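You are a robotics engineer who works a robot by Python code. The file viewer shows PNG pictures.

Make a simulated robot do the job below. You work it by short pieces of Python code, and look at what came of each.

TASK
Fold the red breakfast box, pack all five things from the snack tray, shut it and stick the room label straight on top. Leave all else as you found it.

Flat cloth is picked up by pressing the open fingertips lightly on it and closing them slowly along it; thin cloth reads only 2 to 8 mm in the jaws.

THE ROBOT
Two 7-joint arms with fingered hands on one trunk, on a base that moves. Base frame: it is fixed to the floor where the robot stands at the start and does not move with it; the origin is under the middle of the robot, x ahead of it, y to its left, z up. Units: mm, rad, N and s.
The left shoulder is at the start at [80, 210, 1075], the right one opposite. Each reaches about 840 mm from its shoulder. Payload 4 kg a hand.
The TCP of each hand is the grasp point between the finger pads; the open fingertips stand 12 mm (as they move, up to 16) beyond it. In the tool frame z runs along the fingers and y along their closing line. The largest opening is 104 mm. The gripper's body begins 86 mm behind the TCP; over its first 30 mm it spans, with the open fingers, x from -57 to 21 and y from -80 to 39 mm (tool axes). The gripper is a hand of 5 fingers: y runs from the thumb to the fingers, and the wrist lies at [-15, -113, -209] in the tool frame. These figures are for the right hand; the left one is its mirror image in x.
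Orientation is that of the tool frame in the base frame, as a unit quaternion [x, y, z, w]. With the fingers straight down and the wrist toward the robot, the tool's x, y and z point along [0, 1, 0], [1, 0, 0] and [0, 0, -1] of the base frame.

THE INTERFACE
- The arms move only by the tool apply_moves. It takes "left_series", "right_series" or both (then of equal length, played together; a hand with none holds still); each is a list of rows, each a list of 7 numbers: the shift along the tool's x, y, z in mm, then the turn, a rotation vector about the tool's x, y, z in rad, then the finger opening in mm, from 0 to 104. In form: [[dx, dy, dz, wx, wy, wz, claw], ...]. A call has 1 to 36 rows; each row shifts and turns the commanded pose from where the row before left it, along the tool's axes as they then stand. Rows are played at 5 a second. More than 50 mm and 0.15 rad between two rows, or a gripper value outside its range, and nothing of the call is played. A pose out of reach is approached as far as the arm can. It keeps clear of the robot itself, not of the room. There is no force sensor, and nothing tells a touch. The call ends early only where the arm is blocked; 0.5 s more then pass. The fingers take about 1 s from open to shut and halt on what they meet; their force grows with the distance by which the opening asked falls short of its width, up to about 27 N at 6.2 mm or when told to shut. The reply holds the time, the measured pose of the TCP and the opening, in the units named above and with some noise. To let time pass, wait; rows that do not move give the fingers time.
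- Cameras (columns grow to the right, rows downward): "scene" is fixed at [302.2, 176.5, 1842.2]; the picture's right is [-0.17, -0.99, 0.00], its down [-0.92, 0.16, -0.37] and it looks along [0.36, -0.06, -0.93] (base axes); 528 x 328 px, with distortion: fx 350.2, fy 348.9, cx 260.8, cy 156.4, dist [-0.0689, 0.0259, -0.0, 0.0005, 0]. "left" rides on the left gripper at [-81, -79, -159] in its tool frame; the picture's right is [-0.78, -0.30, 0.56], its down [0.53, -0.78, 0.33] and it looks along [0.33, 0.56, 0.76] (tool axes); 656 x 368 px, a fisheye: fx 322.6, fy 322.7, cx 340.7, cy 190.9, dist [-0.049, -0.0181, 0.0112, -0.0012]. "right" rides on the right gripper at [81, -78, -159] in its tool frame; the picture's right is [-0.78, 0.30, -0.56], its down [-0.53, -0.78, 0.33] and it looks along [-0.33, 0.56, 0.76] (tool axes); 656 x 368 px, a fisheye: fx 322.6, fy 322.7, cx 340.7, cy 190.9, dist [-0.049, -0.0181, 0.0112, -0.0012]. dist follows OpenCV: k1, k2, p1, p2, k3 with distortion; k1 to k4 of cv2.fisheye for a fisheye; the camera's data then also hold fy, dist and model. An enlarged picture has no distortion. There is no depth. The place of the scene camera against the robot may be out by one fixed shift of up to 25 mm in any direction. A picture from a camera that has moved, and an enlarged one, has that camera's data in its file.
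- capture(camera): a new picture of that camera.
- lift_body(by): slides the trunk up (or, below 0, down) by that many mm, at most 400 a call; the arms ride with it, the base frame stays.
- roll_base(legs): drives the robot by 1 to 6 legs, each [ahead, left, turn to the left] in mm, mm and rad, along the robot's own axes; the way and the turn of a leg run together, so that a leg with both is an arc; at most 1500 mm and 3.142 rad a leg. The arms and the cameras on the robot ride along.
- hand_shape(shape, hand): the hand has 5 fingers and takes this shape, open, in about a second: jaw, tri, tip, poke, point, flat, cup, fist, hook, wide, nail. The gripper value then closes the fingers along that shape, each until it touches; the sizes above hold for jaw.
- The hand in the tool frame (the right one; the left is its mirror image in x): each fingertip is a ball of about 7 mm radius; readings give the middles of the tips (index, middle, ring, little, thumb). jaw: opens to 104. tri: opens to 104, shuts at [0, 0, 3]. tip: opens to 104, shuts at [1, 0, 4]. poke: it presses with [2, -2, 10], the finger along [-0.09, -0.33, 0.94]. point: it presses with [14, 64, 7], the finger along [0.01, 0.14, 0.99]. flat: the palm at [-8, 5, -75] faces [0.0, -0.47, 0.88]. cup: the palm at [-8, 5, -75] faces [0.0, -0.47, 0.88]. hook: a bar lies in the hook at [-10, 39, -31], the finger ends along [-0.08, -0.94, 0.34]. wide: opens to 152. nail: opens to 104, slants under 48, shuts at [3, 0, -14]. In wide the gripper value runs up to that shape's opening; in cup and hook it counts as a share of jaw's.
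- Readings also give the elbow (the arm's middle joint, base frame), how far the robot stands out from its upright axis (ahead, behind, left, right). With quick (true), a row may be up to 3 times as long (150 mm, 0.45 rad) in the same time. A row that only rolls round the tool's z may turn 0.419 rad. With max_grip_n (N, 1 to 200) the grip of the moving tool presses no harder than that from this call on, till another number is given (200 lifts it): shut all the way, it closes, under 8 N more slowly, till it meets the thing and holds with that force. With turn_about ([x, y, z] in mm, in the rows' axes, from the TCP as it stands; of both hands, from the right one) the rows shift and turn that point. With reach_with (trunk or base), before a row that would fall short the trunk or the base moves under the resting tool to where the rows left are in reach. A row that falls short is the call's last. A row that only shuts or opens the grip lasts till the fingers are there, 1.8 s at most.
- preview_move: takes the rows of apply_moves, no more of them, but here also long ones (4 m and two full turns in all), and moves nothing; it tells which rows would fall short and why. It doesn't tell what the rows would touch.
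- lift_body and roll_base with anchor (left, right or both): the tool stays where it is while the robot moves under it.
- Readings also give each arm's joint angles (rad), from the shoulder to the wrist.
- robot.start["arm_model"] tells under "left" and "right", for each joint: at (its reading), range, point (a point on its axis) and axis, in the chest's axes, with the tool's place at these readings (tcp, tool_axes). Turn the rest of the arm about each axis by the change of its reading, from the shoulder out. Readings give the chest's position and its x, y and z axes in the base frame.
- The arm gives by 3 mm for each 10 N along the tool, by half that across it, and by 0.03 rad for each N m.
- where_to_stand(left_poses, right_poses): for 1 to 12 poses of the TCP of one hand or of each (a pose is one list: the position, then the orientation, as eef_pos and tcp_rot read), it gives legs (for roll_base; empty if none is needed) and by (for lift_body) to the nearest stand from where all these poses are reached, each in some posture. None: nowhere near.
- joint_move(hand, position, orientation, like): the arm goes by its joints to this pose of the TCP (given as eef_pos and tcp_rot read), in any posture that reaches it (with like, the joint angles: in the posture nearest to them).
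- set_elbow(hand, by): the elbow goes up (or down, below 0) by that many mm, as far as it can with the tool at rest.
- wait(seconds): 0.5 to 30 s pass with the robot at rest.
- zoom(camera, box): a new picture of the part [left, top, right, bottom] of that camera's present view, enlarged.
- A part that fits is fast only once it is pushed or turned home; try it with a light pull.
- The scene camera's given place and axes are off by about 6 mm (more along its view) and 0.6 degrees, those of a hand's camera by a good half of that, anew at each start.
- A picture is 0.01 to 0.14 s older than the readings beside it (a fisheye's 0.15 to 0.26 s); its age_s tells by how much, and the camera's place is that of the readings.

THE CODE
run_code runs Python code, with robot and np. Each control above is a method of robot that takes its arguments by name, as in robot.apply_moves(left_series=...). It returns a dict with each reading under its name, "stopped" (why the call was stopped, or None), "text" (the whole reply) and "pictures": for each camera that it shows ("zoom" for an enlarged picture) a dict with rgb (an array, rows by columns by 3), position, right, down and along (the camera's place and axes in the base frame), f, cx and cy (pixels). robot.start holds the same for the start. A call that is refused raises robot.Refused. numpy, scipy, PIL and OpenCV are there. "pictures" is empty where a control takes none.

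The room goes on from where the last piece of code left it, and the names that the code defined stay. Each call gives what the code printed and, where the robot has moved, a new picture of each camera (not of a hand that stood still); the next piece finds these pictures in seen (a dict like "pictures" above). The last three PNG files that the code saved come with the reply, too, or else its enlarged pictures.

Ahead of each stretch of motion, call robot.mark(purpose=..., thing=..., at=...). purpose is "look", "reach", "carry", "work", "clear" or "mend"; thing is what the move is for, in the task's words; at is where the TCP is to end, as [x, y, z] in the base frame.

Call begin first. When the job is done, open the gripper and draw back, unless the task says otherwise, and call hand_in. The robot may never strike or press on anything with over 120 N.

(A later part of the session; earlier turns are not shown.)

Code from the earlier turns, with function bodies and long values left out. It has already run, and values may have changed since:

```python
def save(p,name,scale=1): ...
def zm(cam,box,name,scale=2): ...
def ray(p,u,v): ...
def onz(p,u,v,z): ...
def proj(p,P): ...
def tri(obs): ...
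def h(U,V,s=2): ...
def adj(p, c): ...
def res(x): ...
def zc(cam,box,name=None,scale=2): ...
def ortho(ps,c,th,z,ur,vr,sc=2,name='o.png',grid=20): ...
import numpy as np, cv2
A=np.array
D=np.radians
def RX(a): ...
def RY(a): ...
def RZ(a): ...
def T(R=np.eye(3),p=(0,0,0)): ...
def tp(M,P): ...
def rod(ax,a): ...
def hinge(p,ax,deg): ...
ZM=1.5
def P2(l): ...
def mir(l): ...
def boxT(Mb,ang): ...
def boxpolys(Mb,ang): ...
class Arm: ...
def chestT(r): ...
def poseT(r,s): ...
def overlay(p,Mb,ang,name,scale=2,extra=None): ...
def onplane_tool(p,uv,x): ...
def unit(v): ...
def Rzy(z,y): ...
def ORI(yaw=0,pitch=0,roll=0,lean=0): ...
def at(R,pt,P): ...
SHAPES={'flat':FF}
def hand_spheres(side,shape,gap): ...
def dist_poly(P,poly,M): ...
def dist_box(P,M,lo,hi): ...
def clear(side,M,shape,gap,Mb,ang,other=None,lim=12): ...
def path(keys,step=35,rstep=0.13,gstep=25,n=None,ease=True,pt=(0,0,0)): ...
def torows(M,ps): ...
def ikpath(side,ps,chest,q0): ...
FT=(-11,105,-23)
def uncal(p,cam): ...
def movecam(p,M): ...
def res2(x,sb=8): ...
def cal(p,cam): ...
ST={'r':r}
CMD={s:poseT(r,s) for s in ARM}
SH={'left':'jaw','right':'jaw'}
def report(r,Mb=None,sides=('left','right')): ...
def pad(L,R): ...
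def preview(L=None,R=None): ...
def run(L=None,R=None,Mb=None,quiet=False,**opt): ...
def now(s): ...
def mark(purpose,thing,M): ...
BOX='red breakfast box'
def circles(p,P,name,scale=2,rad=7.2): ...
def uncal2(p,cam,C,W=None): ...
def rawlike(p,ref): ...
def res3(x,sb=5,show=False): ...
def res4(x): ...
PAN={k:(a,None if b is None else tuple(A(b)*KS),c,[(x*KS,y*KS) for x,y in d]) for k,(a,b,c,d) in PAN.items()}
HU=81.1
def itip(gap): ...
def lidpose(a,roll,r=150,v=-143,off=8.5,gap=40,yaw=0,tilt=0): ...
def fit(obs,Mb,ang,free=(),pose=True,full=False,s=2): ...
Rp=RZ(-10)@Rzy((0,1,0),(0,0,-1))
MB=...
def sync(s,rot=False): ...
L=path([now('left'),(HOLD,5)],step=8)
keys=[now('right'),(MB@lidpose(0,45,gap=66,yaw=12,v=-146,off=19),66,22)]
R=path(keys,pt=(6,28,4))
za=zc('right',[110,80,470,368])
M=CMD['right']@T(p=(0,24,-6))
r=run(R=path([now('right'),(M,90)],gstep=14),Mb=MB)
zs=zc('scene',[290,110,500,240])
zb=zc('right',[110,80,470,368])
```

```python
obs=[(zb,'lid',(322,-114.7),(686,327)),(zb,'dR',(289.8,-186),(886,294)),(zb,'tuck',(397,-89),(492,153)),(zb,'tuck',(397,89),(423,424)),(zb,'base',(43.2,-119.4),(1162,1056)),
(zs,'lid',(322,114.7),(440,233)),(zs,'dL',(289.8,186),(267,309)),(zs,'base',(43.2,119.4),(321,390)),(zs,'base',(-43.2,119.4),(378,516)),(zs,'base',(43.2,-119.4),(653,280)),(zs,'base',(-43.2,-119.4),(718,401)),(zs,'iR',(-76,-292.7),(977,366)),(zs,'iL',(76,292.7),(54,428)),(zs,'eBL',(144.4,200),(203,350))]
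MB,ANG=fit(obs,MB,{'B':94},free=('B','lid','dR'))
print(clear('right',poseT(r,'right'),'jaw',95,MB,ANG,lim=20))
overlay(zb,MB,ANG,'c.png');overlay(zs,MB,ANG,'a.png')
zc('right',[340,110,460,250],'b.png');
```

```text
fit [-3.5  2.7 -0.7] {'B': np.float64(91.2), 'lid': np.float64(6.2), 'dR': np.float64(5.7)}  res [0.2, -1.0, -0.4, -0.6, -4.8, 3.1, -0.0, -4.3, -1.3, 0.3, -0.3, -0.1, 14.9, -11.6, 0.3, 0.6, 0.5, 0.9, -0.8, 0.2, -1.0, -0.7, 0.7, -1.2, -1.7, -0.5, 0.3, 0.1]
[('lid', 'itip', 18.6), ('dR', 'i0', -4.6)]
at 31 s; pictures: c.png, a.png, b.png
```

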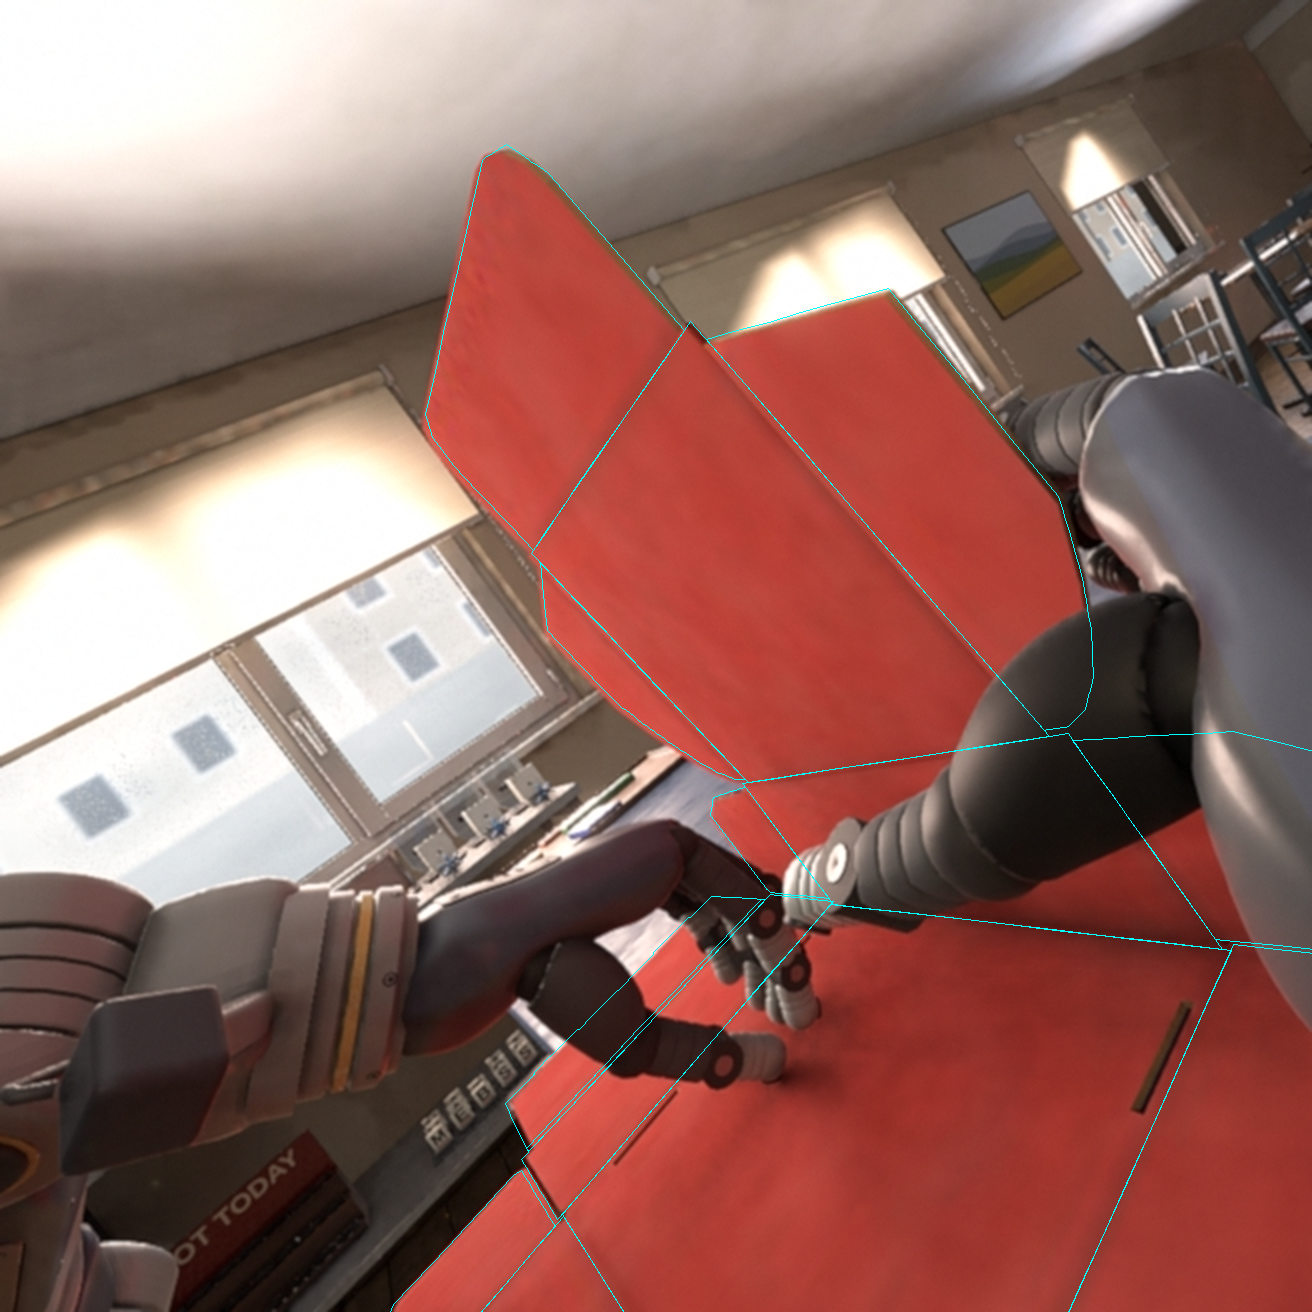

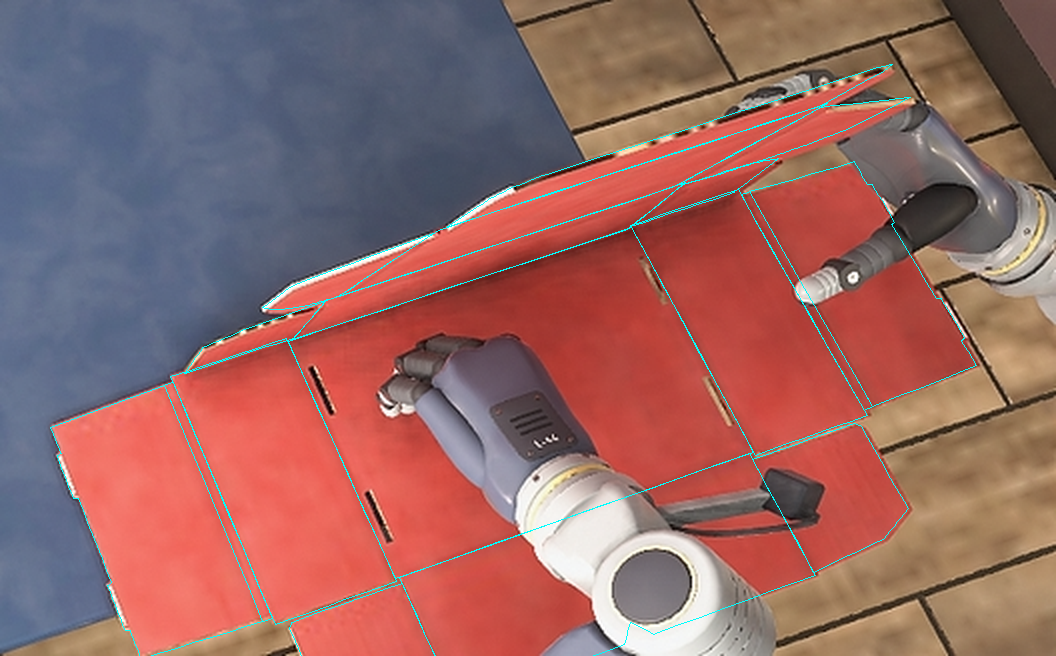

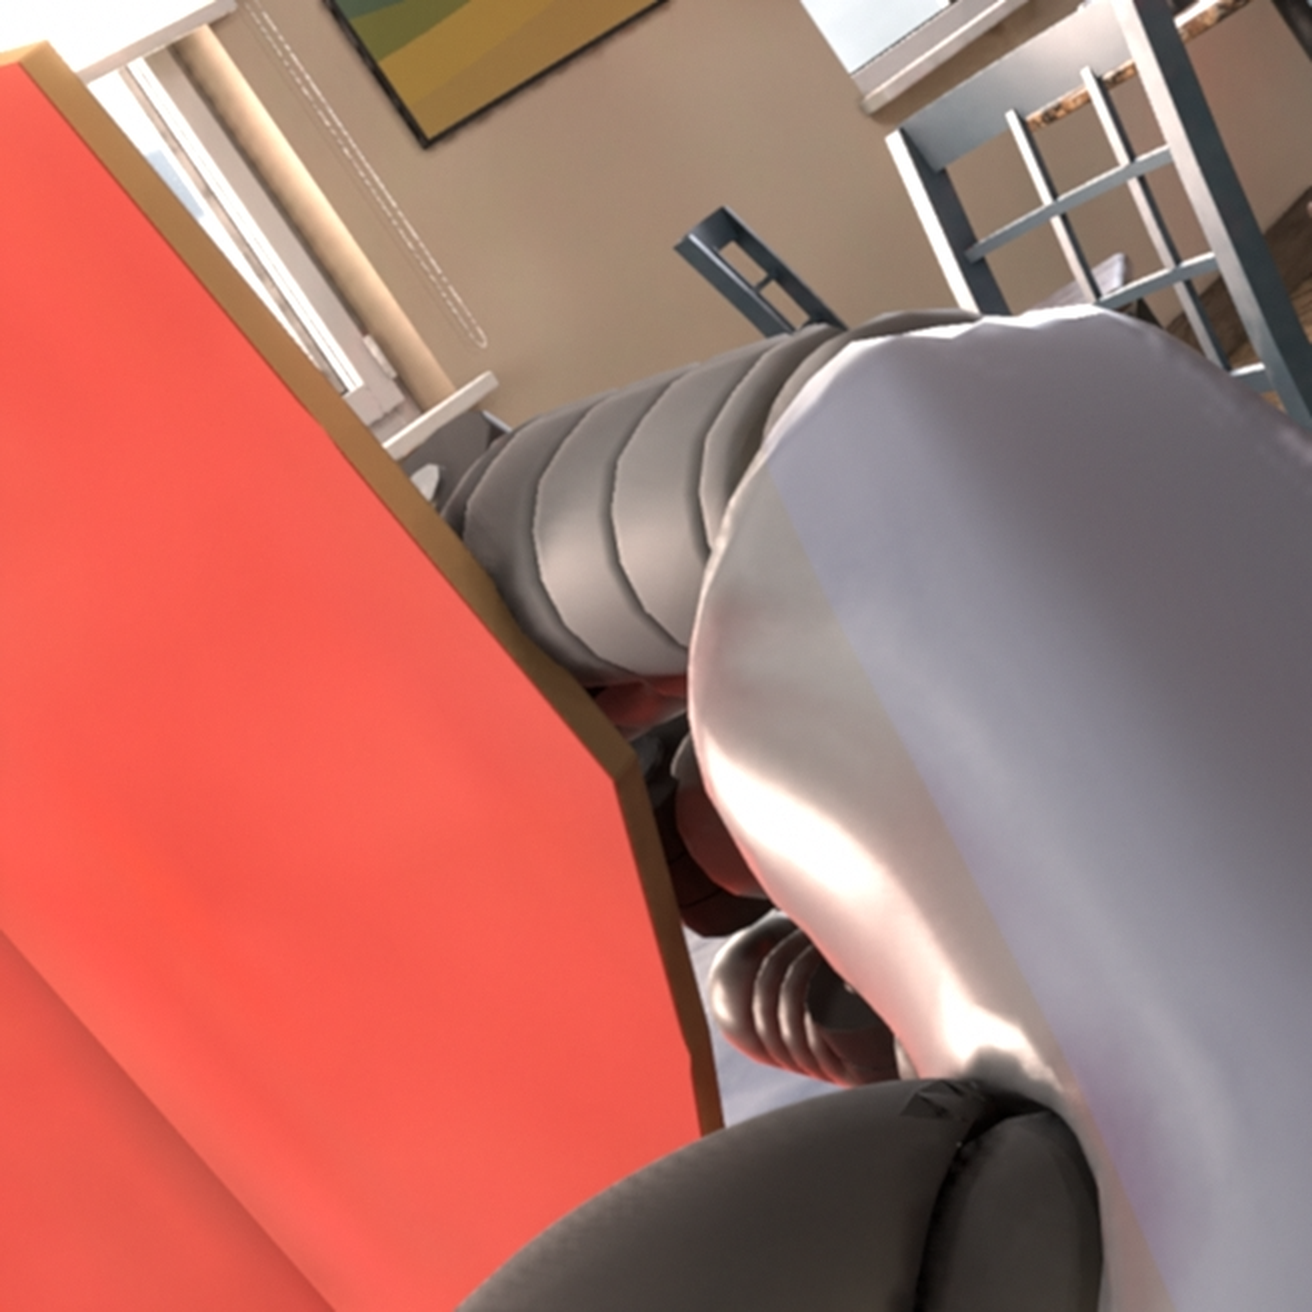

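```python
R=path([now('right'),(MB@lidpose(72,92,gap=95,v=-140,off=9),95),(MB@lidpose(55,78,gap=95,v=-145,off=9),95)],step=16,pt=(6,54,4))
r=run(R=R,Mb=MB)
zs=zc('scene',[290,90,500,220]);overlay(zs,MB,{'B':75},'a.png')
zb=zc('right',[110,30,470,368]);overlay(zb,MB,{'B':75},'c.png')
```

```text
right tcp [ 122.9 -148.6  122.4] err [ 2.1  0.4 -2.1] [ 0.005  0.001 -0.004] gap 95.2 q [ 0.35  0.46 -0.11  1.44  1.36 -1.22  0.57]
    tips tool [[6.5, 54.3, 3.4], [-11.0, 53.7, 3.7], [-27.4, 54.7, -0.2], [-43.1, 53.7, -17.6], [-0.5, -55.9, 2.9]] 
    tips [[177.4, -145.4, 117.4], [173.2, -145.0, 100.4], [170.7, -148.8, 84.2], [166.4, -166.1, 68.9], [68.2, -145.5, 133.6]]
t 32.8 stopped None chest [78.4, -412.0, 1075.6]
at 33 s; pictures: scene, right, a.png, c.png
```

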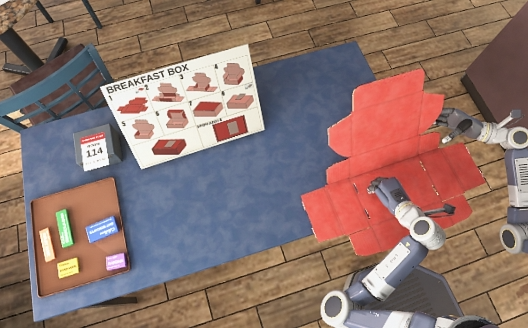

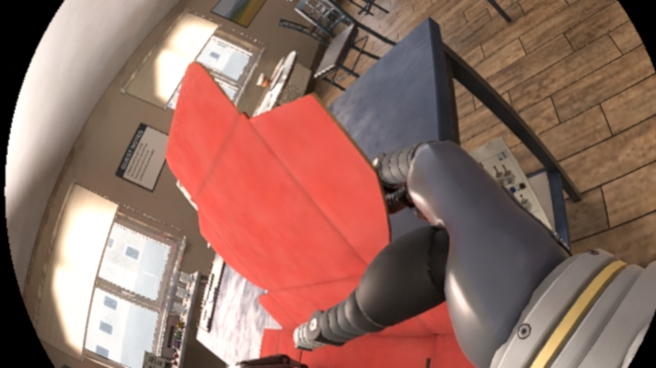

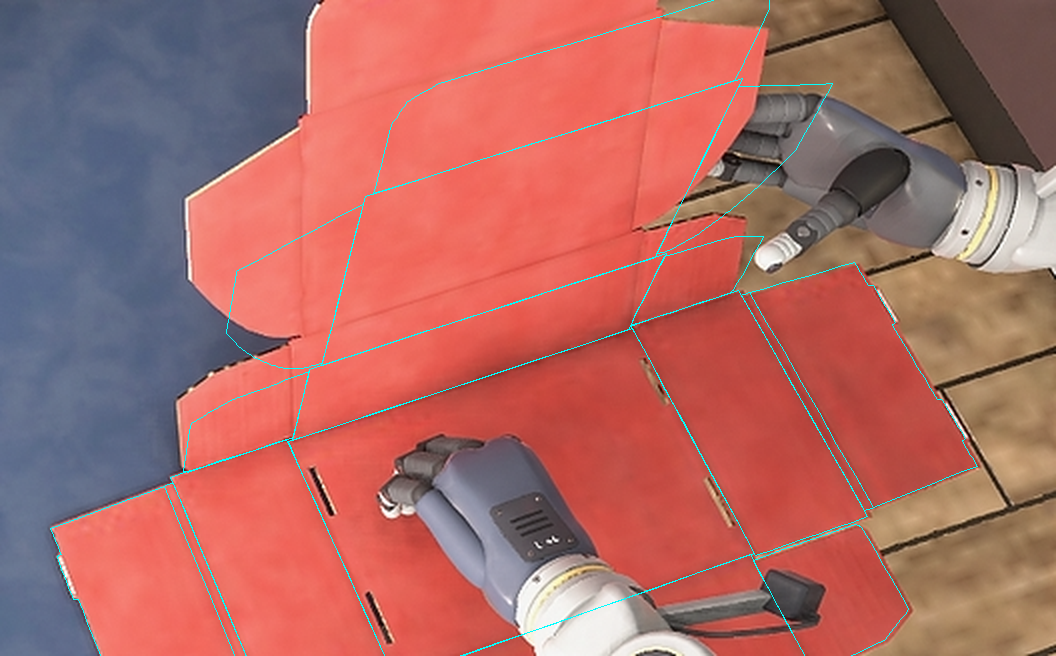

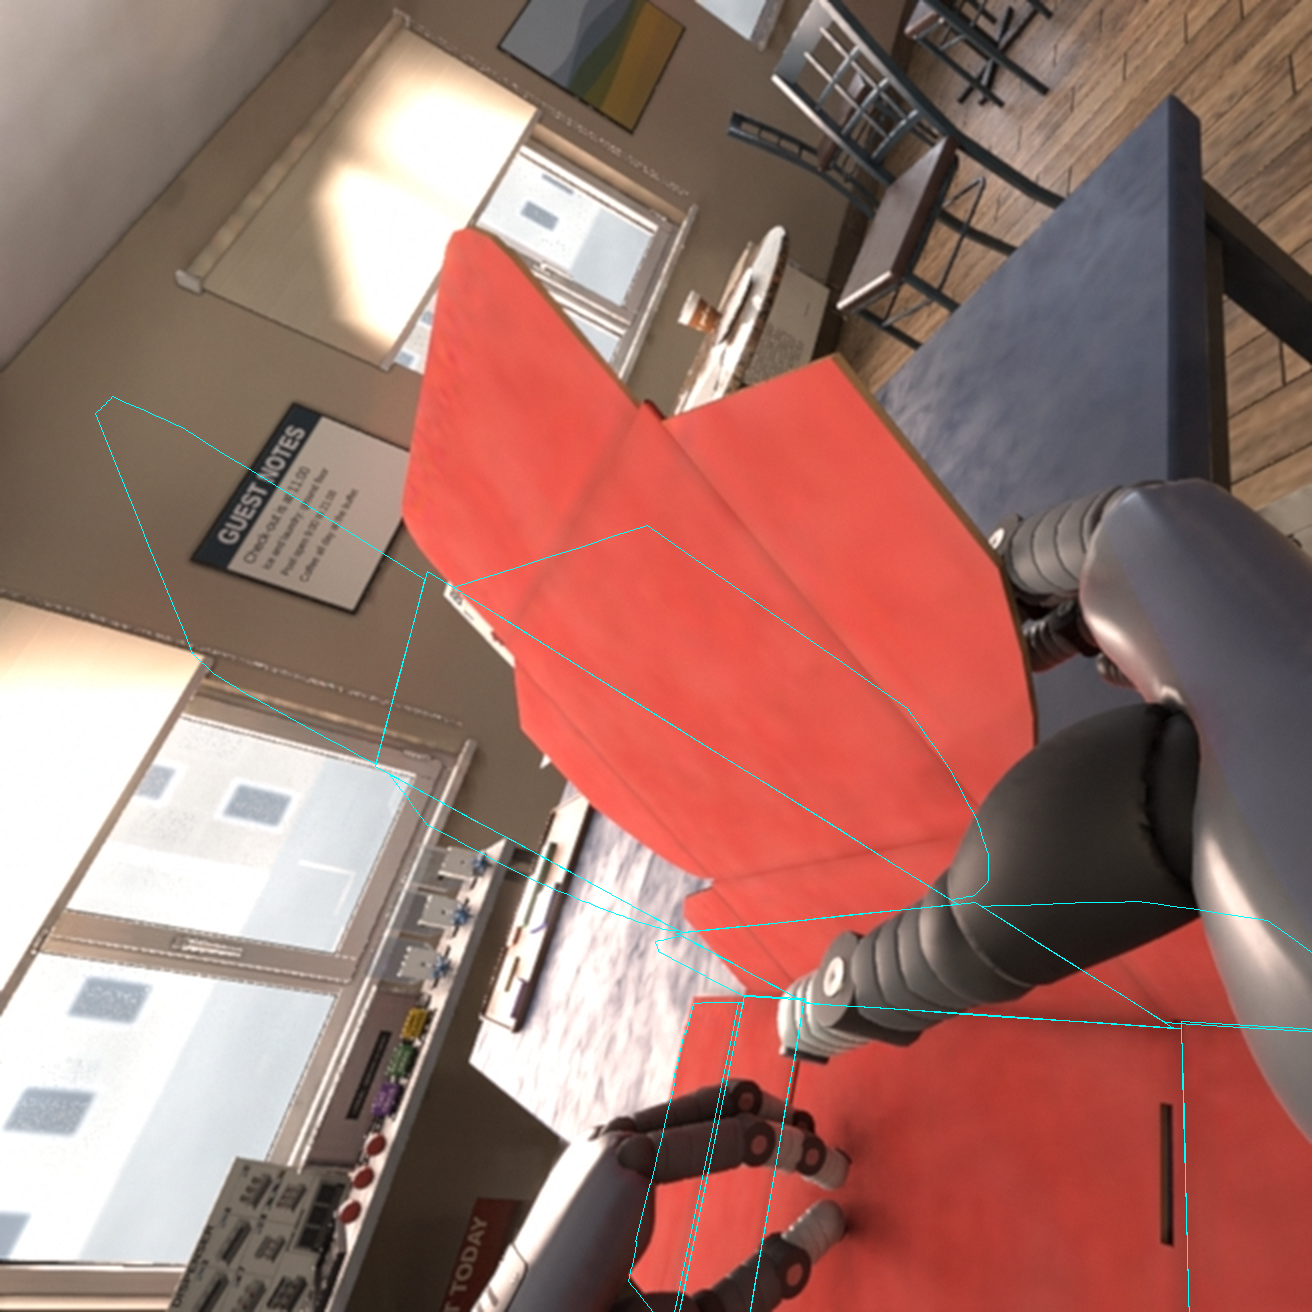

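```python
obs=[(zb,'lid',(322,-114.7),(643,402)),(zb,'dR',(289.8,-186),(832,358)),(zb,'dR',(232.4,-186),(997,568)),(zb,'tuck',(397,-89),(452,235)),(zb,'B',(162.7,122.7),(714,882)),
(zs,'lid',(322,114.7),(302,118)),(zs,'dL',(289.8,186),(189,200)),(zs,'dL',(232.4,186),(191,278)),(zs,'dR',(289.8,-186),(767,29)),(zs,'lid',(322,-114.7),(661,16)),(zs,'base',(43.2,119.4),(321,491)),(zs,'base',(-43.2,119.4),(378,617)),(zs,'base',(43.2,-119.4),(653,381)),(zs,'base',(-43.2,-119.4),(718,502)),(zs,'iR',(-76,-292.7),(977,467)),(zs,'iL',(76,292.7),(54,529)),(zs,'eBL',(144.4,200),(180,401)),(zs,'B',(162.7,-122.7),(643,228)),(zs,'B',(162.7,122.7),(290,344))]
MB,ANG=fit(obs,MB,{'B':58},free=('B','lid','dR','dL','tuck'))
print(clear('right',poseT(r,'right'),'jaw',95,MB,ANG,lim=20))
obs=[(za,'lid',(322,-114.7),(571,396)),(za,'dR',(289.8,-186),(810,353)),(za,'dR',(232.4,-186),(1040,527)),(za,'tuck',(397,-89),(262,243)),(za,'lid',(322,114.7),(453,607)),(za,'B',(162.7,114.7),(735,781))]
fit(obs,MB,{'B':108},free=('B','lid','dR','tuck'),pose=False);
```

```text
fit [-0.2 -0.6 -0.2] {'B': np.float64(54.7), 'lid': np.float64(3.5), 'dR': np.float64(3.7), 'dL': np.float64(-0.2), 'tuck': np.float64(-2.6)}  res [-0.1, 1.3, -0.6, 0.3, 0.1, 0.2, 0.3, 3.1, -1.9, 2.7, -0.0, -0.5, -0.8, -0.4, 0.4, 0.7, -0.6, -0.4, 0.9, -4.7, 1.1, -0.0, 1.0, 0.4, 0.7, 0.3, 0.2, -0.3, 2.5, -0.1, -1.2, -1.8, -1.6, -1.0, -1.0, -0.2, 0.2, -2.9]
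[('dR', 'i1', -2.4)]
fit [0. 0. 0.] {'B': np.float64(109.7), 'lid': np.float64(1.9), 'dR': np.float64(2.8), 'tuck': np.float64(-0.8)}  res [-3.0, -3.0, -3.1, -3.0, -3.0, -0.1, -0.9, -4.9, -1.3, -0.5, 1.1, 0.0]
at 33 s; pictures: none, as the robot has not moved
```

```python
R=path([now('right'),(MB@lidpose(40,66,gap=95,v=-152,off=9,yaw=4),95),(MB@lidpose(22,56,gap=95,v=-165,off=9,yaw=8),95)],step=18,pt=(6,54,4))
print([clear('right',M,'jaw',g,MB,{'B':45},lim=4) for M,g in R])
r=run(R=R,Mb=MB)
zs=zc('scene',[290,60,500,220]);overlay(zs,MB,{'B':40},'a.png')
zb=zc('right',[110,30,470,368]);overlay(zb,MB,{'B':40},'c.png')
```

```text
[[('dR', 'mtip', -7.1)], [('dR', 'i1', -10.9)], [('dR', 'i1', 3.6)], [], [], []]
right tcp [ 176.4 -161.3   73.4] err [ 0.7  1.  -0.9] [-0.002 -0.001  0.002] gap 95.2 q [ 0.34  0.56 -0.13  1.26  1.15 -1.2   0.93]
    tips tool [[6.5, 54.3, 3.4], [-11.0, 53.7, 3.7], [-27.4, 54.7, -0.2], [-43.1, 53.7, -17.6], [-0.5, -55.9, 2.9]] 
    tips [[225.1, -164.6, 48.5], [215.0, -162.9, 34.3], [206.2, -165.7, 20.2], [194.3, -181.7, 7.7], [130.6, -152.0, 104.2]]
t 34.4 stopped None chest [78.6, -412.1, 1075.6]
at 34 s; pictures: scene, right, a.png, c.png
```

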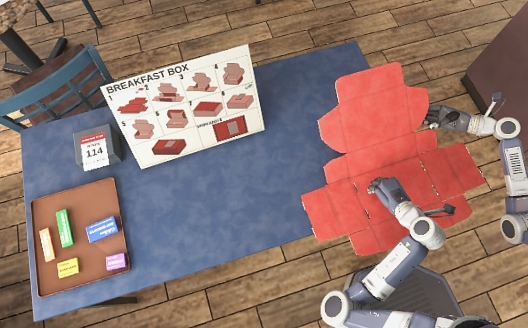

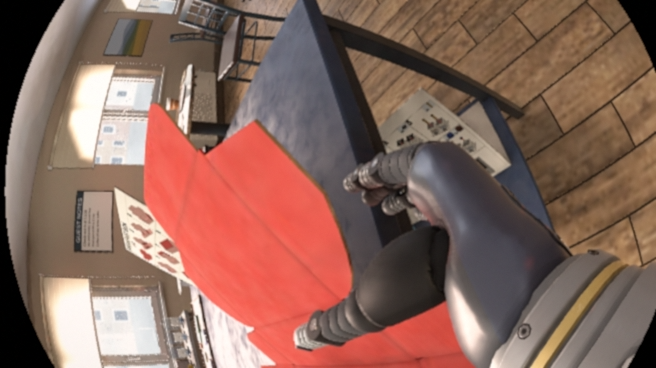

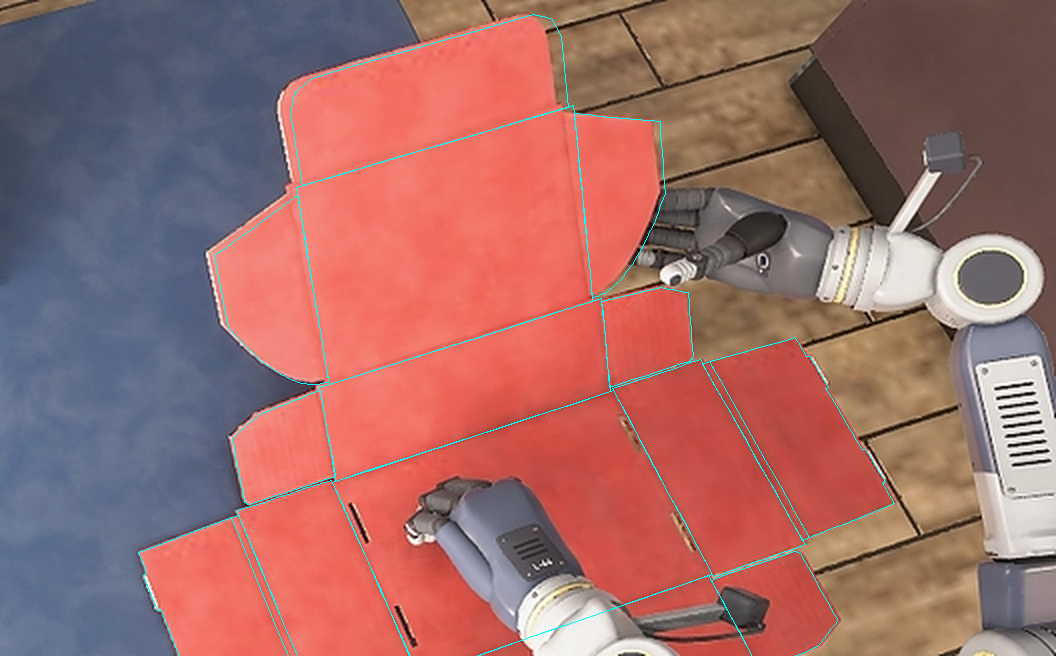

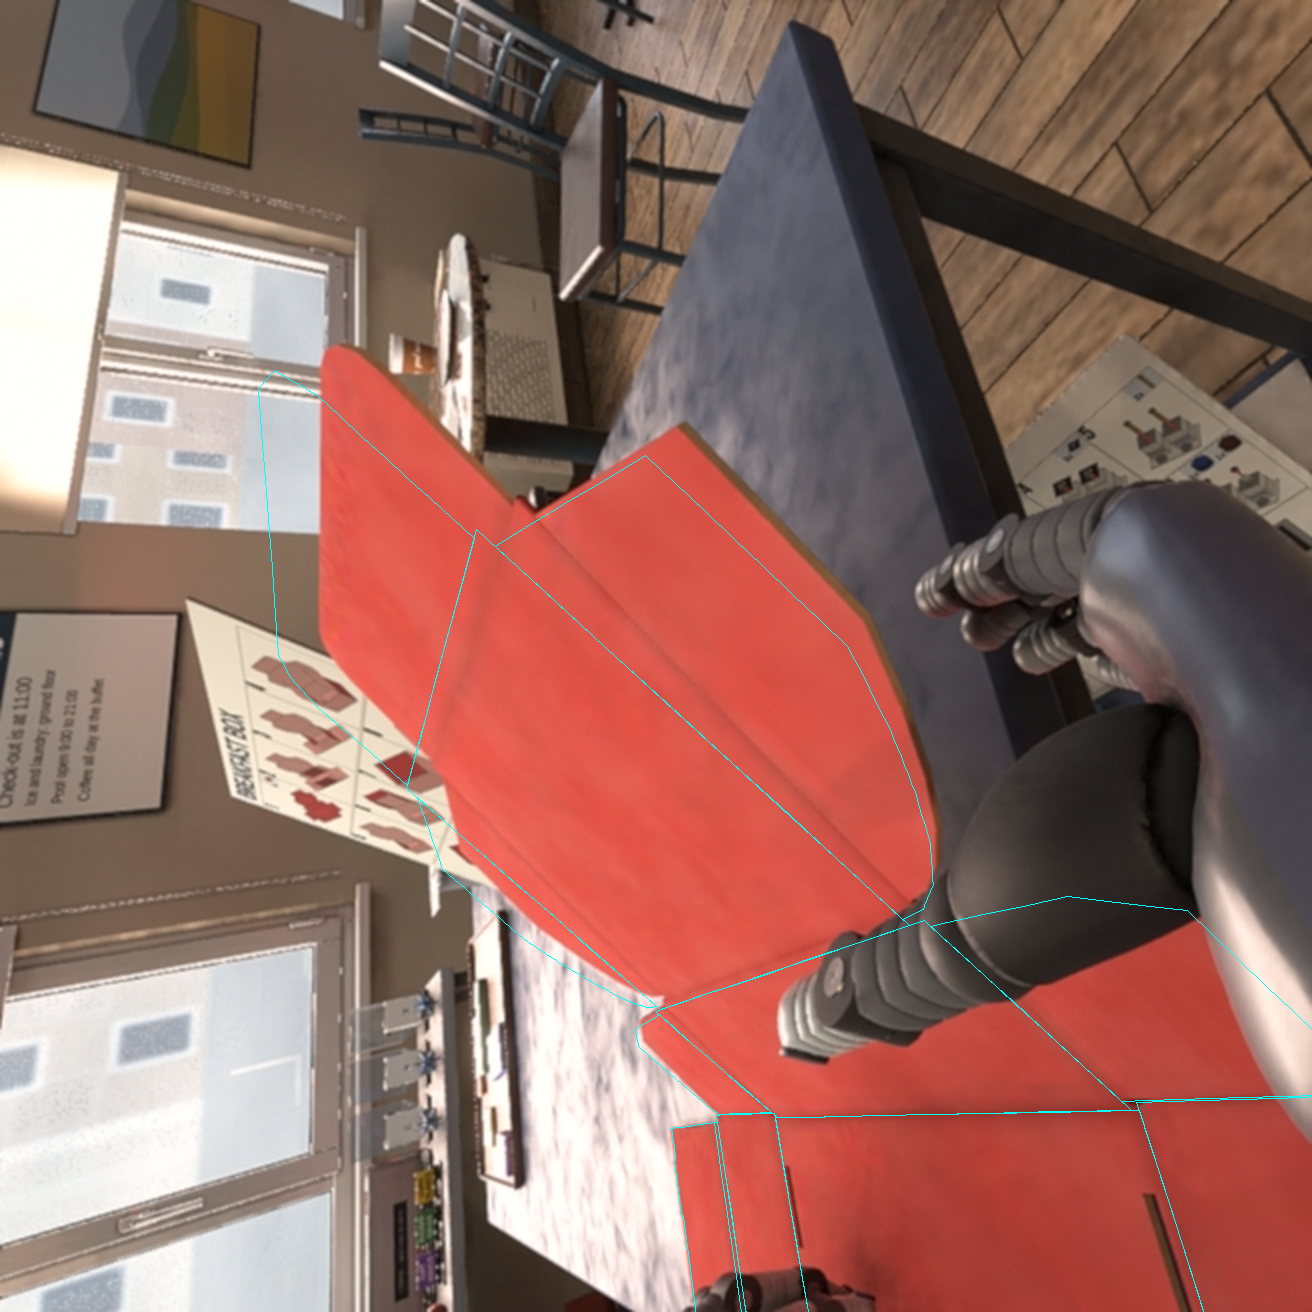

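```python
ANG={'B':38,'lid':-2}
def fpose(a,pitch,r=62,v=-55,off=9,yaw=20):
    P=A([-HU-r*np.cos(D(a))-off*np.sin(D(a)),v,ZM+r*np.sin(D(a))-off*np.cos(D(a))])
    return at(ORI(yaw,pitch),FT,P)
Fpre=MB@T(p=(-42,-14,-10))@fpose(0,28)
R=path([now('right'),(MB@at(RZ(-10)@Rzy((0,1,-.15),(.85,0,-.5)),(0,0,0),(140,-235,90)),80),(MB@T(ORI(60,55,50),(-60,-255,100)),70),(MB@T(ORI(32,35,12),(-225,-170,35)),80),(Fpre,104)],step=42)
print(len(R),[clear('right',M,'jaw',g,MB,ANG,lim=15) for M,g in R])
HOLD=MB@T(ORI(0,2),(28,82,10))
Lm=poseT(ST['r'],'left');print(tp(np.linalg.inv(MB),Lm[:3,3]))
L=path([now('left'),(MB@T(ORI(0,11),(12,56,26)),5),(MB@T(ORI(0,3),(26,79,25)),5),(HOLD,5)],step=12)
L=[now('left')]*3+L
preview(L=L,R=R)
for a,p in[(0,28),(45,26),(90,15),(130,0),(168,-14)]:
    print(a,clear('right',MB@fpose(a,p),'flat',104,MB,{**ANG,'F':a},other=('left',T(p=(0,0,4))@HOLD,'jaw',5),lim=8),clear('left',T(p=(0,0,4))@HOLD,'jaw',5,MB,{**ANG,'F':a},lim=12))
```

```text
21 [[], [], [], [], [], [], [], [], [], [], [], [], [], [], [], [], [], [], [], [], []]
[ 6.78811109 50.73961021 17.9       ]
21 rows: right hand would fall short: row 18, 19, 20, 21 (row 18: joint 2, 6 at its end (1 is at the shoulder); short by 29.0 mm and 0.035 rad; another posture of the arm reaches the last pose; with reach_with the robot looks for a place from which the rows are in reach)
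left fingertips at the last pose, as now bent (base frame): [[548.0, -218.0, 785.0], [545.0, -201.0, 785.0], [544.0, -185.0, 789.0], [543.0, -169.0, 801.0], [529.0, -215.0, 786.0]]
right fingertips at the last pose, as now bent (base frame): [[314.0, -394.0, 714.0], [322.0, -409.0, 714.0], [329.0, -423.0, 718.0], [329.0, -442.0, 733.0], [231.0, -445.0, 663.0]]
0 [('F', 'm2', -5.0)] [('base', 'mtip', 0.1), ('table', 'mtip', 3.1)]
45 [('F', 'mtip', 0.3)] [('base', 'mtip', 0.1), ('table', 'mtip', 3.1)]
90 [('F', 'mtip', 0.3)] [('base', 'mtip', 0.1), ('table', 'mtip', 3.1)]
130 [('F', 'mtip', 0.3)] [('base', 'mtip', 0.1), ('table', 'mtip', 3.1)]
168 [('F', 'mtip', 0.3)] [('base', 'mtip', 0.1), ('F', 't2', 3.2), ('table', 'mtip', 3.1)]
at 34 s; pictures: scene
```

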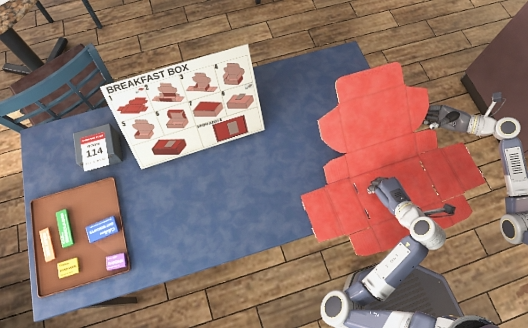

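```python
for yw,v in((45,-60),(55,-60)):
    Fpre=MB@T(p=(-36,-30,-10))@fpose(0,28,yaw=yw,v=v)
    R=path([now('right'),(MB@at(RZ(-10)@Rzy((0,1,-.15),(.85,0,-.5)),(0,0,0),(140,-235,90)),80),(MB@T(ORI(70,55,50),(-60,-265,100)),70),(MB@T(ORI(yw+5,35,12),(-225,-235,35)),80),(Fpre,104)],step=42)
    R2=path([(Fpre,104)]+[(MB@fpose(a,p,yaw=y,v=v),104) for a,p,y in[(-3,28,yw),(45,26,yw-8),(90,15,yw-18),(130,0,25),(168,-14,22)]],pt=FT,step=30)
    print(len(R),len(R2),sum([clear('right',M,'jaw',g,MB,ANG,lim=15) for M,g in R],[]),clear('right',Fpre,'flat',104,MB,ANG,lim=15))
    preview(R=R+R2)
```

```text
22 11 [] [('F', 'rtip', 11.3)]
33 rows: right hand would fall short: row 28, 29, 30, 31, 32, 33 (row 28: the arm would meet the robot's body; short by 22.0 mm and 0.105 rad; another posture of the arm reaches the last pose; with reach_with the robot looks for a place from which the rows are in reach)
right fingertips at the last pose, as now bent (base frame): [[454.0, -375.0, 789.0], [462.0, -390.0, 789.0], [472.0, -403.0, 792.0], [483.0, -415.0, 809.0], [365.0, -434.0, 816.0]]
22 11 [] [('F', 'rtip', 9.8), ('eFR', 'ltip', 11.2)]
33 rows: right hand would fall short: row 28, 29, 30, 31 (row 28: the arm would meet the robot's body; short by 12.0 mm and 0.07 rad; another posture of the arm reaches the last pose; with reach_with the robot looks for a place from which the rows are in reach)
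right fingertips at the last pose, as now bent (base frame): [[454.0, -375.0, 789.0], [462.0, -390.0, 789.0], [472.0, -403.0, 792.0], [483.0, -415.0, 809.0], [364.0, -434.0, 816.0]]
at 34 s; pictures: scene
```

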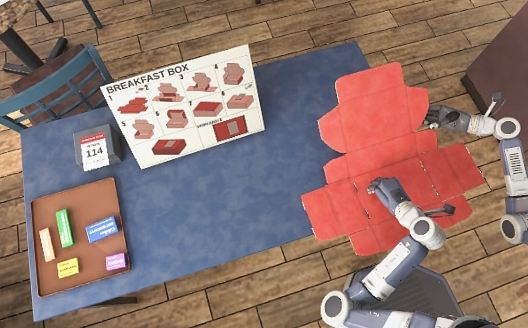

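```python
def touch(side,R,shape,gap,tip,Mb,ang,k,pt,face=-1,margin=0,also=()):
    """hand with orientation R (box axes), tool point tip over the panel point pt, backed along the normal until it just touches"""
    Ts=boxT(Mb,ang);Tk=Ts[k];n=Tk[:3,2]*face;S,N=hand_spheres(side,shape,gap)
    M0=at(Mb[:3,:3]@R,tip,tp(Tk,(pt[0],pt[1],ZM)))
    for d in np.arange(70,-30,-.25):
        P=tp(M0,S[:,:3])+n*d;ds=np.min([dist_poly(P,PAN[j][3],Ts[j])-S[:,3] for j in (k,*also)],0)
        if ds.min()<=margin: break
    touch.part=N[ds.argmin()];return T(p=n*d)@M0
for yws in([50,50,50,48,45],[55,55,55,55,55],[45,45,45,45,45]):
    v=-55
    ks=[]
    for a,p,y in zip((-4,45,90,130,168),(28,22,10,-4,-16),yws):
        M=touch('right',ORI(y,p),'flat',104,FT,MB,{**ANG,'F':a},'F',(-HU-62,v));ks.append((M,104));print(touch.part,clear('right',M,'flat',104,MB,{**ANG,'F':a},other=('left',T(p=(0,0,4))@HOLD,'jaw',5),lim=8),end=' | ')
    Fpre=T(p=MB[:3,:3]@A((-34,-28,-8)))@ks[0][0]
    R=path([now('right'),(MB@at(RZ(-10)@Rzy((0,1,-.15),(.85,0,-.5)),(0,0,0),(140,-235,90)),80),(MB@T(ORI(70,55,50),(-60,-265,100)),70),(MB@T(ORI(yws[0]+5,35,12),(-225,-235,35)),80),(Fpre,104)],step=42)
    R2=path([(Fpre,104)]+ks,pt=FT,step=30)
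    preview(R=R+R2)
```

```text
m1 [('F', 'm1', -0.1), ('eFR', 'l0', 3.5)] | ltip [('F', 'ltip', -0.1), ('eFR', 'l2', 6.1)] | ltip [('F', 'ltip', -0.1)] | rtip [('F', 'rtip', -0.0)] | mtip [('F', 'mtip', -0.2)] | 33 rows: right hand would fall short: row 29 (row 29: the arm would meet the robot's body; short by 27.0 mm and 0.105 rad; another posture of the arm reaches the last pose; with reach_with the robot looks for a place from which the rows are in reach)
right fingertips at the last pose, as now bent (base frame): [[463.0, -392.0, 790.0], [476.0, -402.0, 790.0], [490.0, -410.0, 794.0], [505.0, -416.0, 810.0], [404.0, -480.0, 821.0]]
m1 [('F', 'm1', -0.1), ('eFR', 'r0', 1.6)] | ltip [('F', 'ltip', -0.2), ('eFR', 'l2', 5.6)] | ltip [('F', 'ltip', -0.2)] | rtip [('F', 'rtip', -0.2)] | mtip [('F', 'mtip', -0.2)] | 33 rows: every row is in reach
right fingertips at the last pose, as now bent (base frame): [[469.0, -400.0, 790.0], [484.0, -407.0, 790.0], [500.0, -413.0, 793.0], [515.0, -417.0, 810.0], [427.0, -496.0, 821.0]]
r1 [('F', 'r1', -0.0), ('eFR', 'l1', 4.2)] | rtip [('F', 'rtip', -0.2), ('eFR', 'l2', 6.6)] | rtip [('F', 'rtip', -0.0)] | rtip [('F', 'rtip', -0.2)] | mtip [('F', 'mtip', -0.2)] | 33 rows: right hand would fall short: row 18, 19, 20, 21, 22, 23, 27, 32, 33 (row 18: the arm would meet the robot's body; short by 16.0 mm and 0.07 rad; another posture of the arm reaches the last pose; with reach_with the robot looks for a place from which the rows are in reach)
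right fingertips at the last pose, as now bent (base frame): [[462.0, -392.0, 790.0], [476.0, -402.0, 790.0], [490.0, -410.0, 794.0], [505.0, -416.0, 811.0], [404.0, -480.0, 822.0]]
at 34 s; pictures: scene
```

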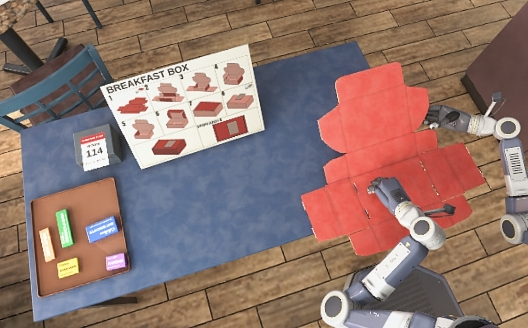

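```python
v=-42;yw=57
K0=touch('right',ORI(yw,28),'flat',104,FT,MB,{**ANG,'F':-4},'F',(-HU-62,v))
Fpre=T(p=MB[:3,:3]@A((-34,-30,-10)))@K0
R=path([now('right'),(MB@at(RZ(-10)@Rzy((0,1,-.15),(.85,0,-.5)),(0,0,0),(140,-235,90)),80),(MB@T(ORI(70,55,50),(-60,-265,100)),70),(MB@T(ORI(yw+5,35,12),(-225,-235,35)),80),(Fpre,104)],step=42)
print(sum([clear('right',M,'jaw',g,MB,ANG,lim=12) for M,g in R],[]),clear('right',Fpre,'flat',104,MB,ANG,lim=15))
mark('reach',BOX,Fpre)
r=run(L=L,R=R,Mb=MB)
r=robot.hand_shape(shape='flat',hand='right');ST['r']=r;SH['right']='flat';report(r,MB,['right'])
zs=zc('scene',[290,120,500,280]);overlay(zs,MB,ANG,'a.png')
```

```text
[] []
left tcp [28.2 85.  15.2] err [0.2 3.  5.2] [-0.008 -0.004 -0.002] gap 6.4 q [ 0.74  0.78 -1.31  1.95  0.34 -1.55  0.8 ]
    tips tool [[-5.6, 9.5, 3.7], [11.0, 9.5, 3.7], [26.8, 10.2, 0.5], [43.2, 11.6, -11.8], [-0.2, -11.4, 3.0]] 
    tips [[37.8, 79.3, 11.9], [37.9, 95.9, 11.8], [38.5, 111.7, 14.9], [39.4, 128.2, 27.1], [16.9, 84.8, 11.8]]
right tcp [-230.1 -135.1 -103.2] err [-0.7 -0.4 -0.1] [ 0.003 -0.003  0.002] gap 99.0 q [ 0.12 -0.82  0.2   2.06  1.38 -1.18 -1.76]
    tips tool [[6.4, 58.9, 2.8], [-11.1, 58.9, 3.8], [-27.6, 58.8, 0.3], [-43.8, 56.7, -18.6], [0.0, -59.3, 2.1]] 
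    tips [[-206.6, -86.9, -77.8], [-191.6, -96.0, -78.7], [-178.7, -106.5, -75.6], [-171.0, -124.3, -59.9], [-257.8, -178.2, -133.1]]
t 40.7 stopped None chest [75.4, -413.5, 1074.0]
right tcp [-230.4 -135.  -103.3] err [-1.1 -0.3 -0.2] [ 0.004 -0.001  0.001] gap 0.0 q [ 0.12 -0.82  0.2   2.05  1.38 -1.18 -1.76]
    tips tool [[10.9, 94.4, -22.5], [-11.3, 102.9, -15.9], [-32.1, 92.2, -18.4], [-54.2, 73.1, -32.1], [49.0, 53.3, -47.8]] 
    tips [[-200.1, -68.2, -38.8], [-175.7, -71.4, -40.7], [-164.0, -91.6, -43.5], [-158.1, -123.2, -40.5], [-258.2, -87.9, -35.9]]
t 41.6 stopped None chest [75.3, -413.6, 1074.0]
at 42 s; pictures: scene, right, left, a.png
```

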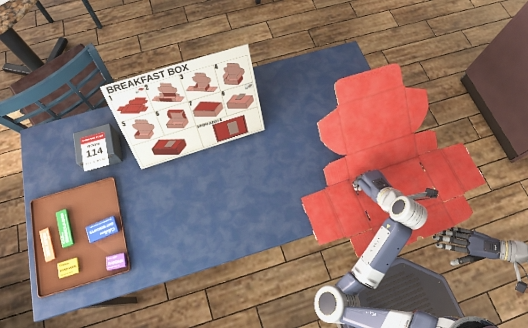

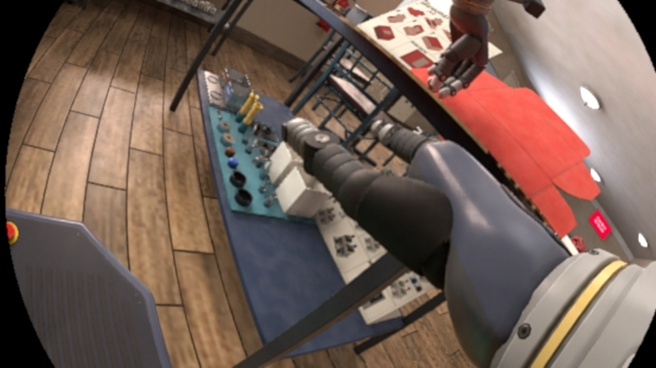

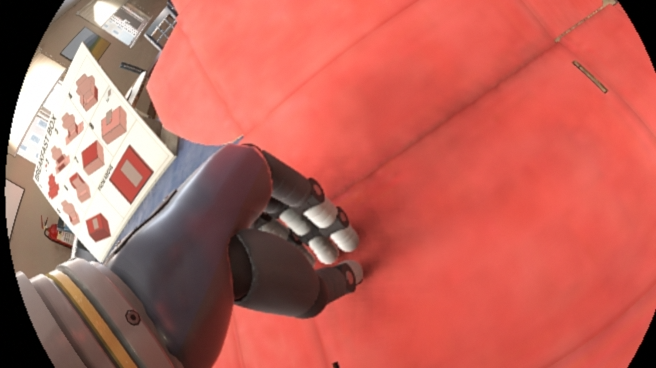

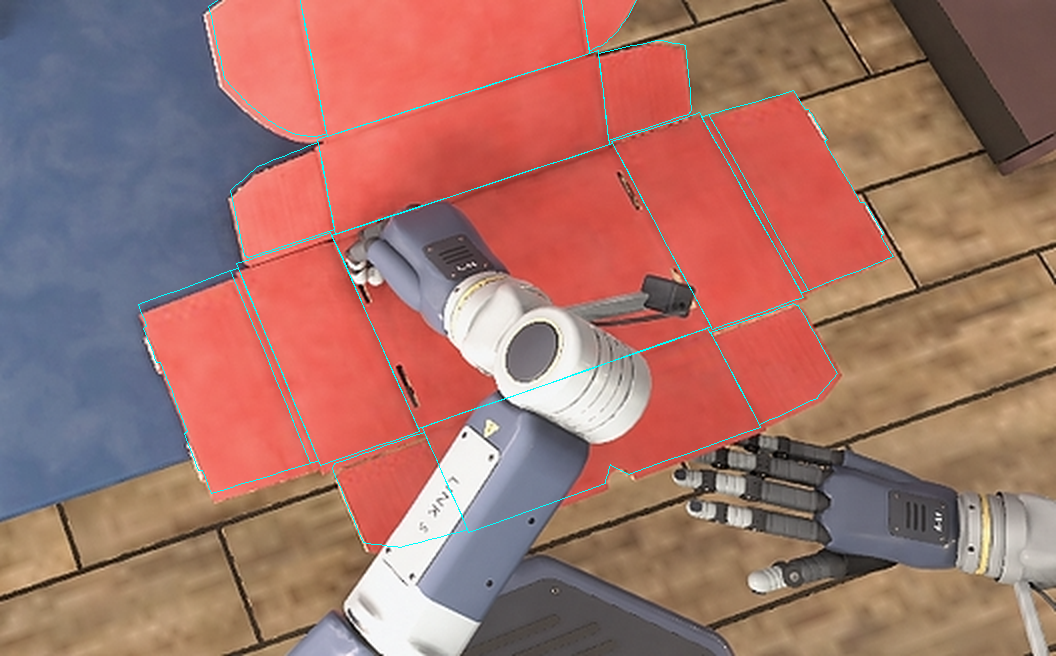

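```python
def lin(a,b,sag=(0,0,0)):
    a=A(a,float);b=A(b,float);return [a,a+(b-a)*.5+A(sag),a+(b-a)*.78+A(sag)*.6,b]
SHAPES['flat']={'i':lin((6,27,-72),(10.9,94.4,-22.5),(0,1,-2)),'m':lin((-11,32,-76),(-11.3,102.9,-15.9),(0,1,-2)),'r':lin((-28,29,-73),(-32.1,92.2,-18.4),(0,1,-2)),'l':lin((-43,22,-72),(-54.2,73.1,-32.1)),'t':[(5,-26,-82),(30,8,-68),(42,34,-56),(49,53.3,-47.8)]}
FT=(-11.3,102.9,-15.9)
MB,_=fit([(zs,'iL',(76,292.7),(140,313)),(zs,'iL',(-76,292.7),(214,501)),(zs,'base',(-43.2,119.4),(407,386)),(zs,'base',(43.2,-119.4),(630,190)),(zs,'iR',(-76,-292.7),(895,257)),(zs,'iR',(76,-292.7),(794,92)),(zs,'eFR',(-144.4,-200),(842,376))],MB,ANG)
ks=[]
for a,p,y,rr in zip((-3,20,45,70,95,120,145,168),(28,26,22,17,10,0,-10,-18),[57]*8,(58,62,64,66,66,66,66,66)):
    M=touch('right',ORI(y,p),'flat',104,FT,MB,{**ANG,'F':a},'F',(-HU-rr,v));ks.append((M,104));print(a,touch.part,clear('right',M,'flat',104,MB,{**ANG,'F':a},other=('left',poseT(r,'left'),'jaw',5),lim=8),clear('left',poseT(r,'left'),'jaw',5,MB,{**ANG,'F':a},lim=8))
R=path([now('right')]+[(ks[0][0],104,22)]+ks[1:],pt=FT,step=13)
preview(R=R)
```

```text
fit [-4.   0.8  0.5] {}  res [0.1, -0.2, 0.7, 0.5, 0.5, -0.7, -0.8, 0.1, 0.1, 0.6, 0.3, 0.1, -1.4, -0.4]
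-3 r0 [('F', 'r0', -0.0), ('eFR', 'palm', -2.9)] [('base', 'mtip', 1.8), ('table', 'mtip', 4.8)]
20 l1 [('F', 'l1', -0.2), ('eFR', 'l0', -0.2)] [('base', 'mtip', 1.8), ('table', 'mtip', 4.8)]
45 ltip [('F', 'ltip', -0.1), ('eFR', 'l1', 7.0)] [('base', 'mtip', 1.8), ('table', 'mtip', 4.8)]
70 ltip [('F', 'ltip', -0.1)] [('base', 'mtip', 1.8), ('table', 'mtip', 4.8)]
95 ltip [('F', 'ltip', -0.2)] [('base', 'mtip', 1.8), ('table', 'mtip', 4.8)]
120 rtip [('F', 'rtip', -0.0)] [('base', 'mtip', 1.8), ('table', 'mtip', 4.8)]
145 rtip [('F', 'rtip', -0.0)] [('base', 'mtip', 1.8), ('F', 't1', 7.1), ('table', 'mtip', 4.8)]
168 mtip [('F', 'mtip', -0.2)] [('base', 'mtip', 1.8), ('table', 'mtip', 4.8)]
21 rows: every row is in reach
right fingertips at the last pose, as now bent (base frame): [[485.0, -340.0, 812.0], [508.0, -343.0, 803.0], [523.0, -361.0, 808.0], [538.0, -382.0, 829.0], [439.0, -353.0, 848.0]]
at 42 s; pictures: scene
```

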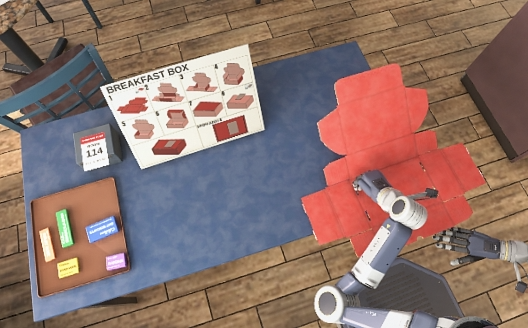

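```python
v=-32;ks=[]
for a,p,y,rr in zip((-3,20,45,70,95,120,145,168),(31,28,23,17,10,0,-10,-18),[57]*8,(64,66,66,66,66,66,66,66)):
    M=touch('right',ORI(y,p),'flat',104,FT,MB,{**ANG,'F':a},'F',(-HU-rr,v));ks.append((M,104))
R=path([now('right')]+[(ks[0][0],104,22)]+ks[1:],pt=FT,step=13)
pv=robot.preview_move(right_series=torows(CMD['right'],R));print(pv['text'][:200])
if 'every row' in pv['text']:
    mark('work',BOX,R[-1][0])
    r=run(R=R+[R[-1]]*3,Mb=MB)
    zs=zc('scene',[290,120,500,280]);overlay(zs,MB,{**ANG,'F':168},'a.png')
    zb=zc('left',[330,30,656,368]);overlay(zb,MB,{**ANG,'F':168},'b.png')
```

```text
every row is in reach
right fingertips at the last pose, as now bent (base frame): [[484.0, -330.0, 811.0], [507.0, -333.0, 803.0], [522.0, -351.0, 808.0], [536.0, -372.0, 828.0], [437.0, -343.0, 848.
right tcp [ -82.3 -108.7   44.7] err [1.5 3.4 4.5] [ 0.02  -0.032  0.01 ] gap 0.0 q [ 0.35  0.68 -0.84  2.01  0.74 -2.   -0.06]
    tips tool [[11.2, 92.7, -21.0], [-11.0, 106.0, -20.4], [-33.0, 100.2, -26.7], [-55.4, 76.6, -37.0], [41.3, 56.0, -47.5]] 
    tips [[-40.7, -22.7, 39.1], [-15.2, -24.0, 35.2], [1.2, -38.9, 43.3], [9.2, -67.6, 60.0], [-81.6, -29.8, 74.2]]
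t 46.7 stopped None chest [77.3, -413.5, 1073.9]
at 47 s; pictures: scene, right, left, a.png, b.png
```

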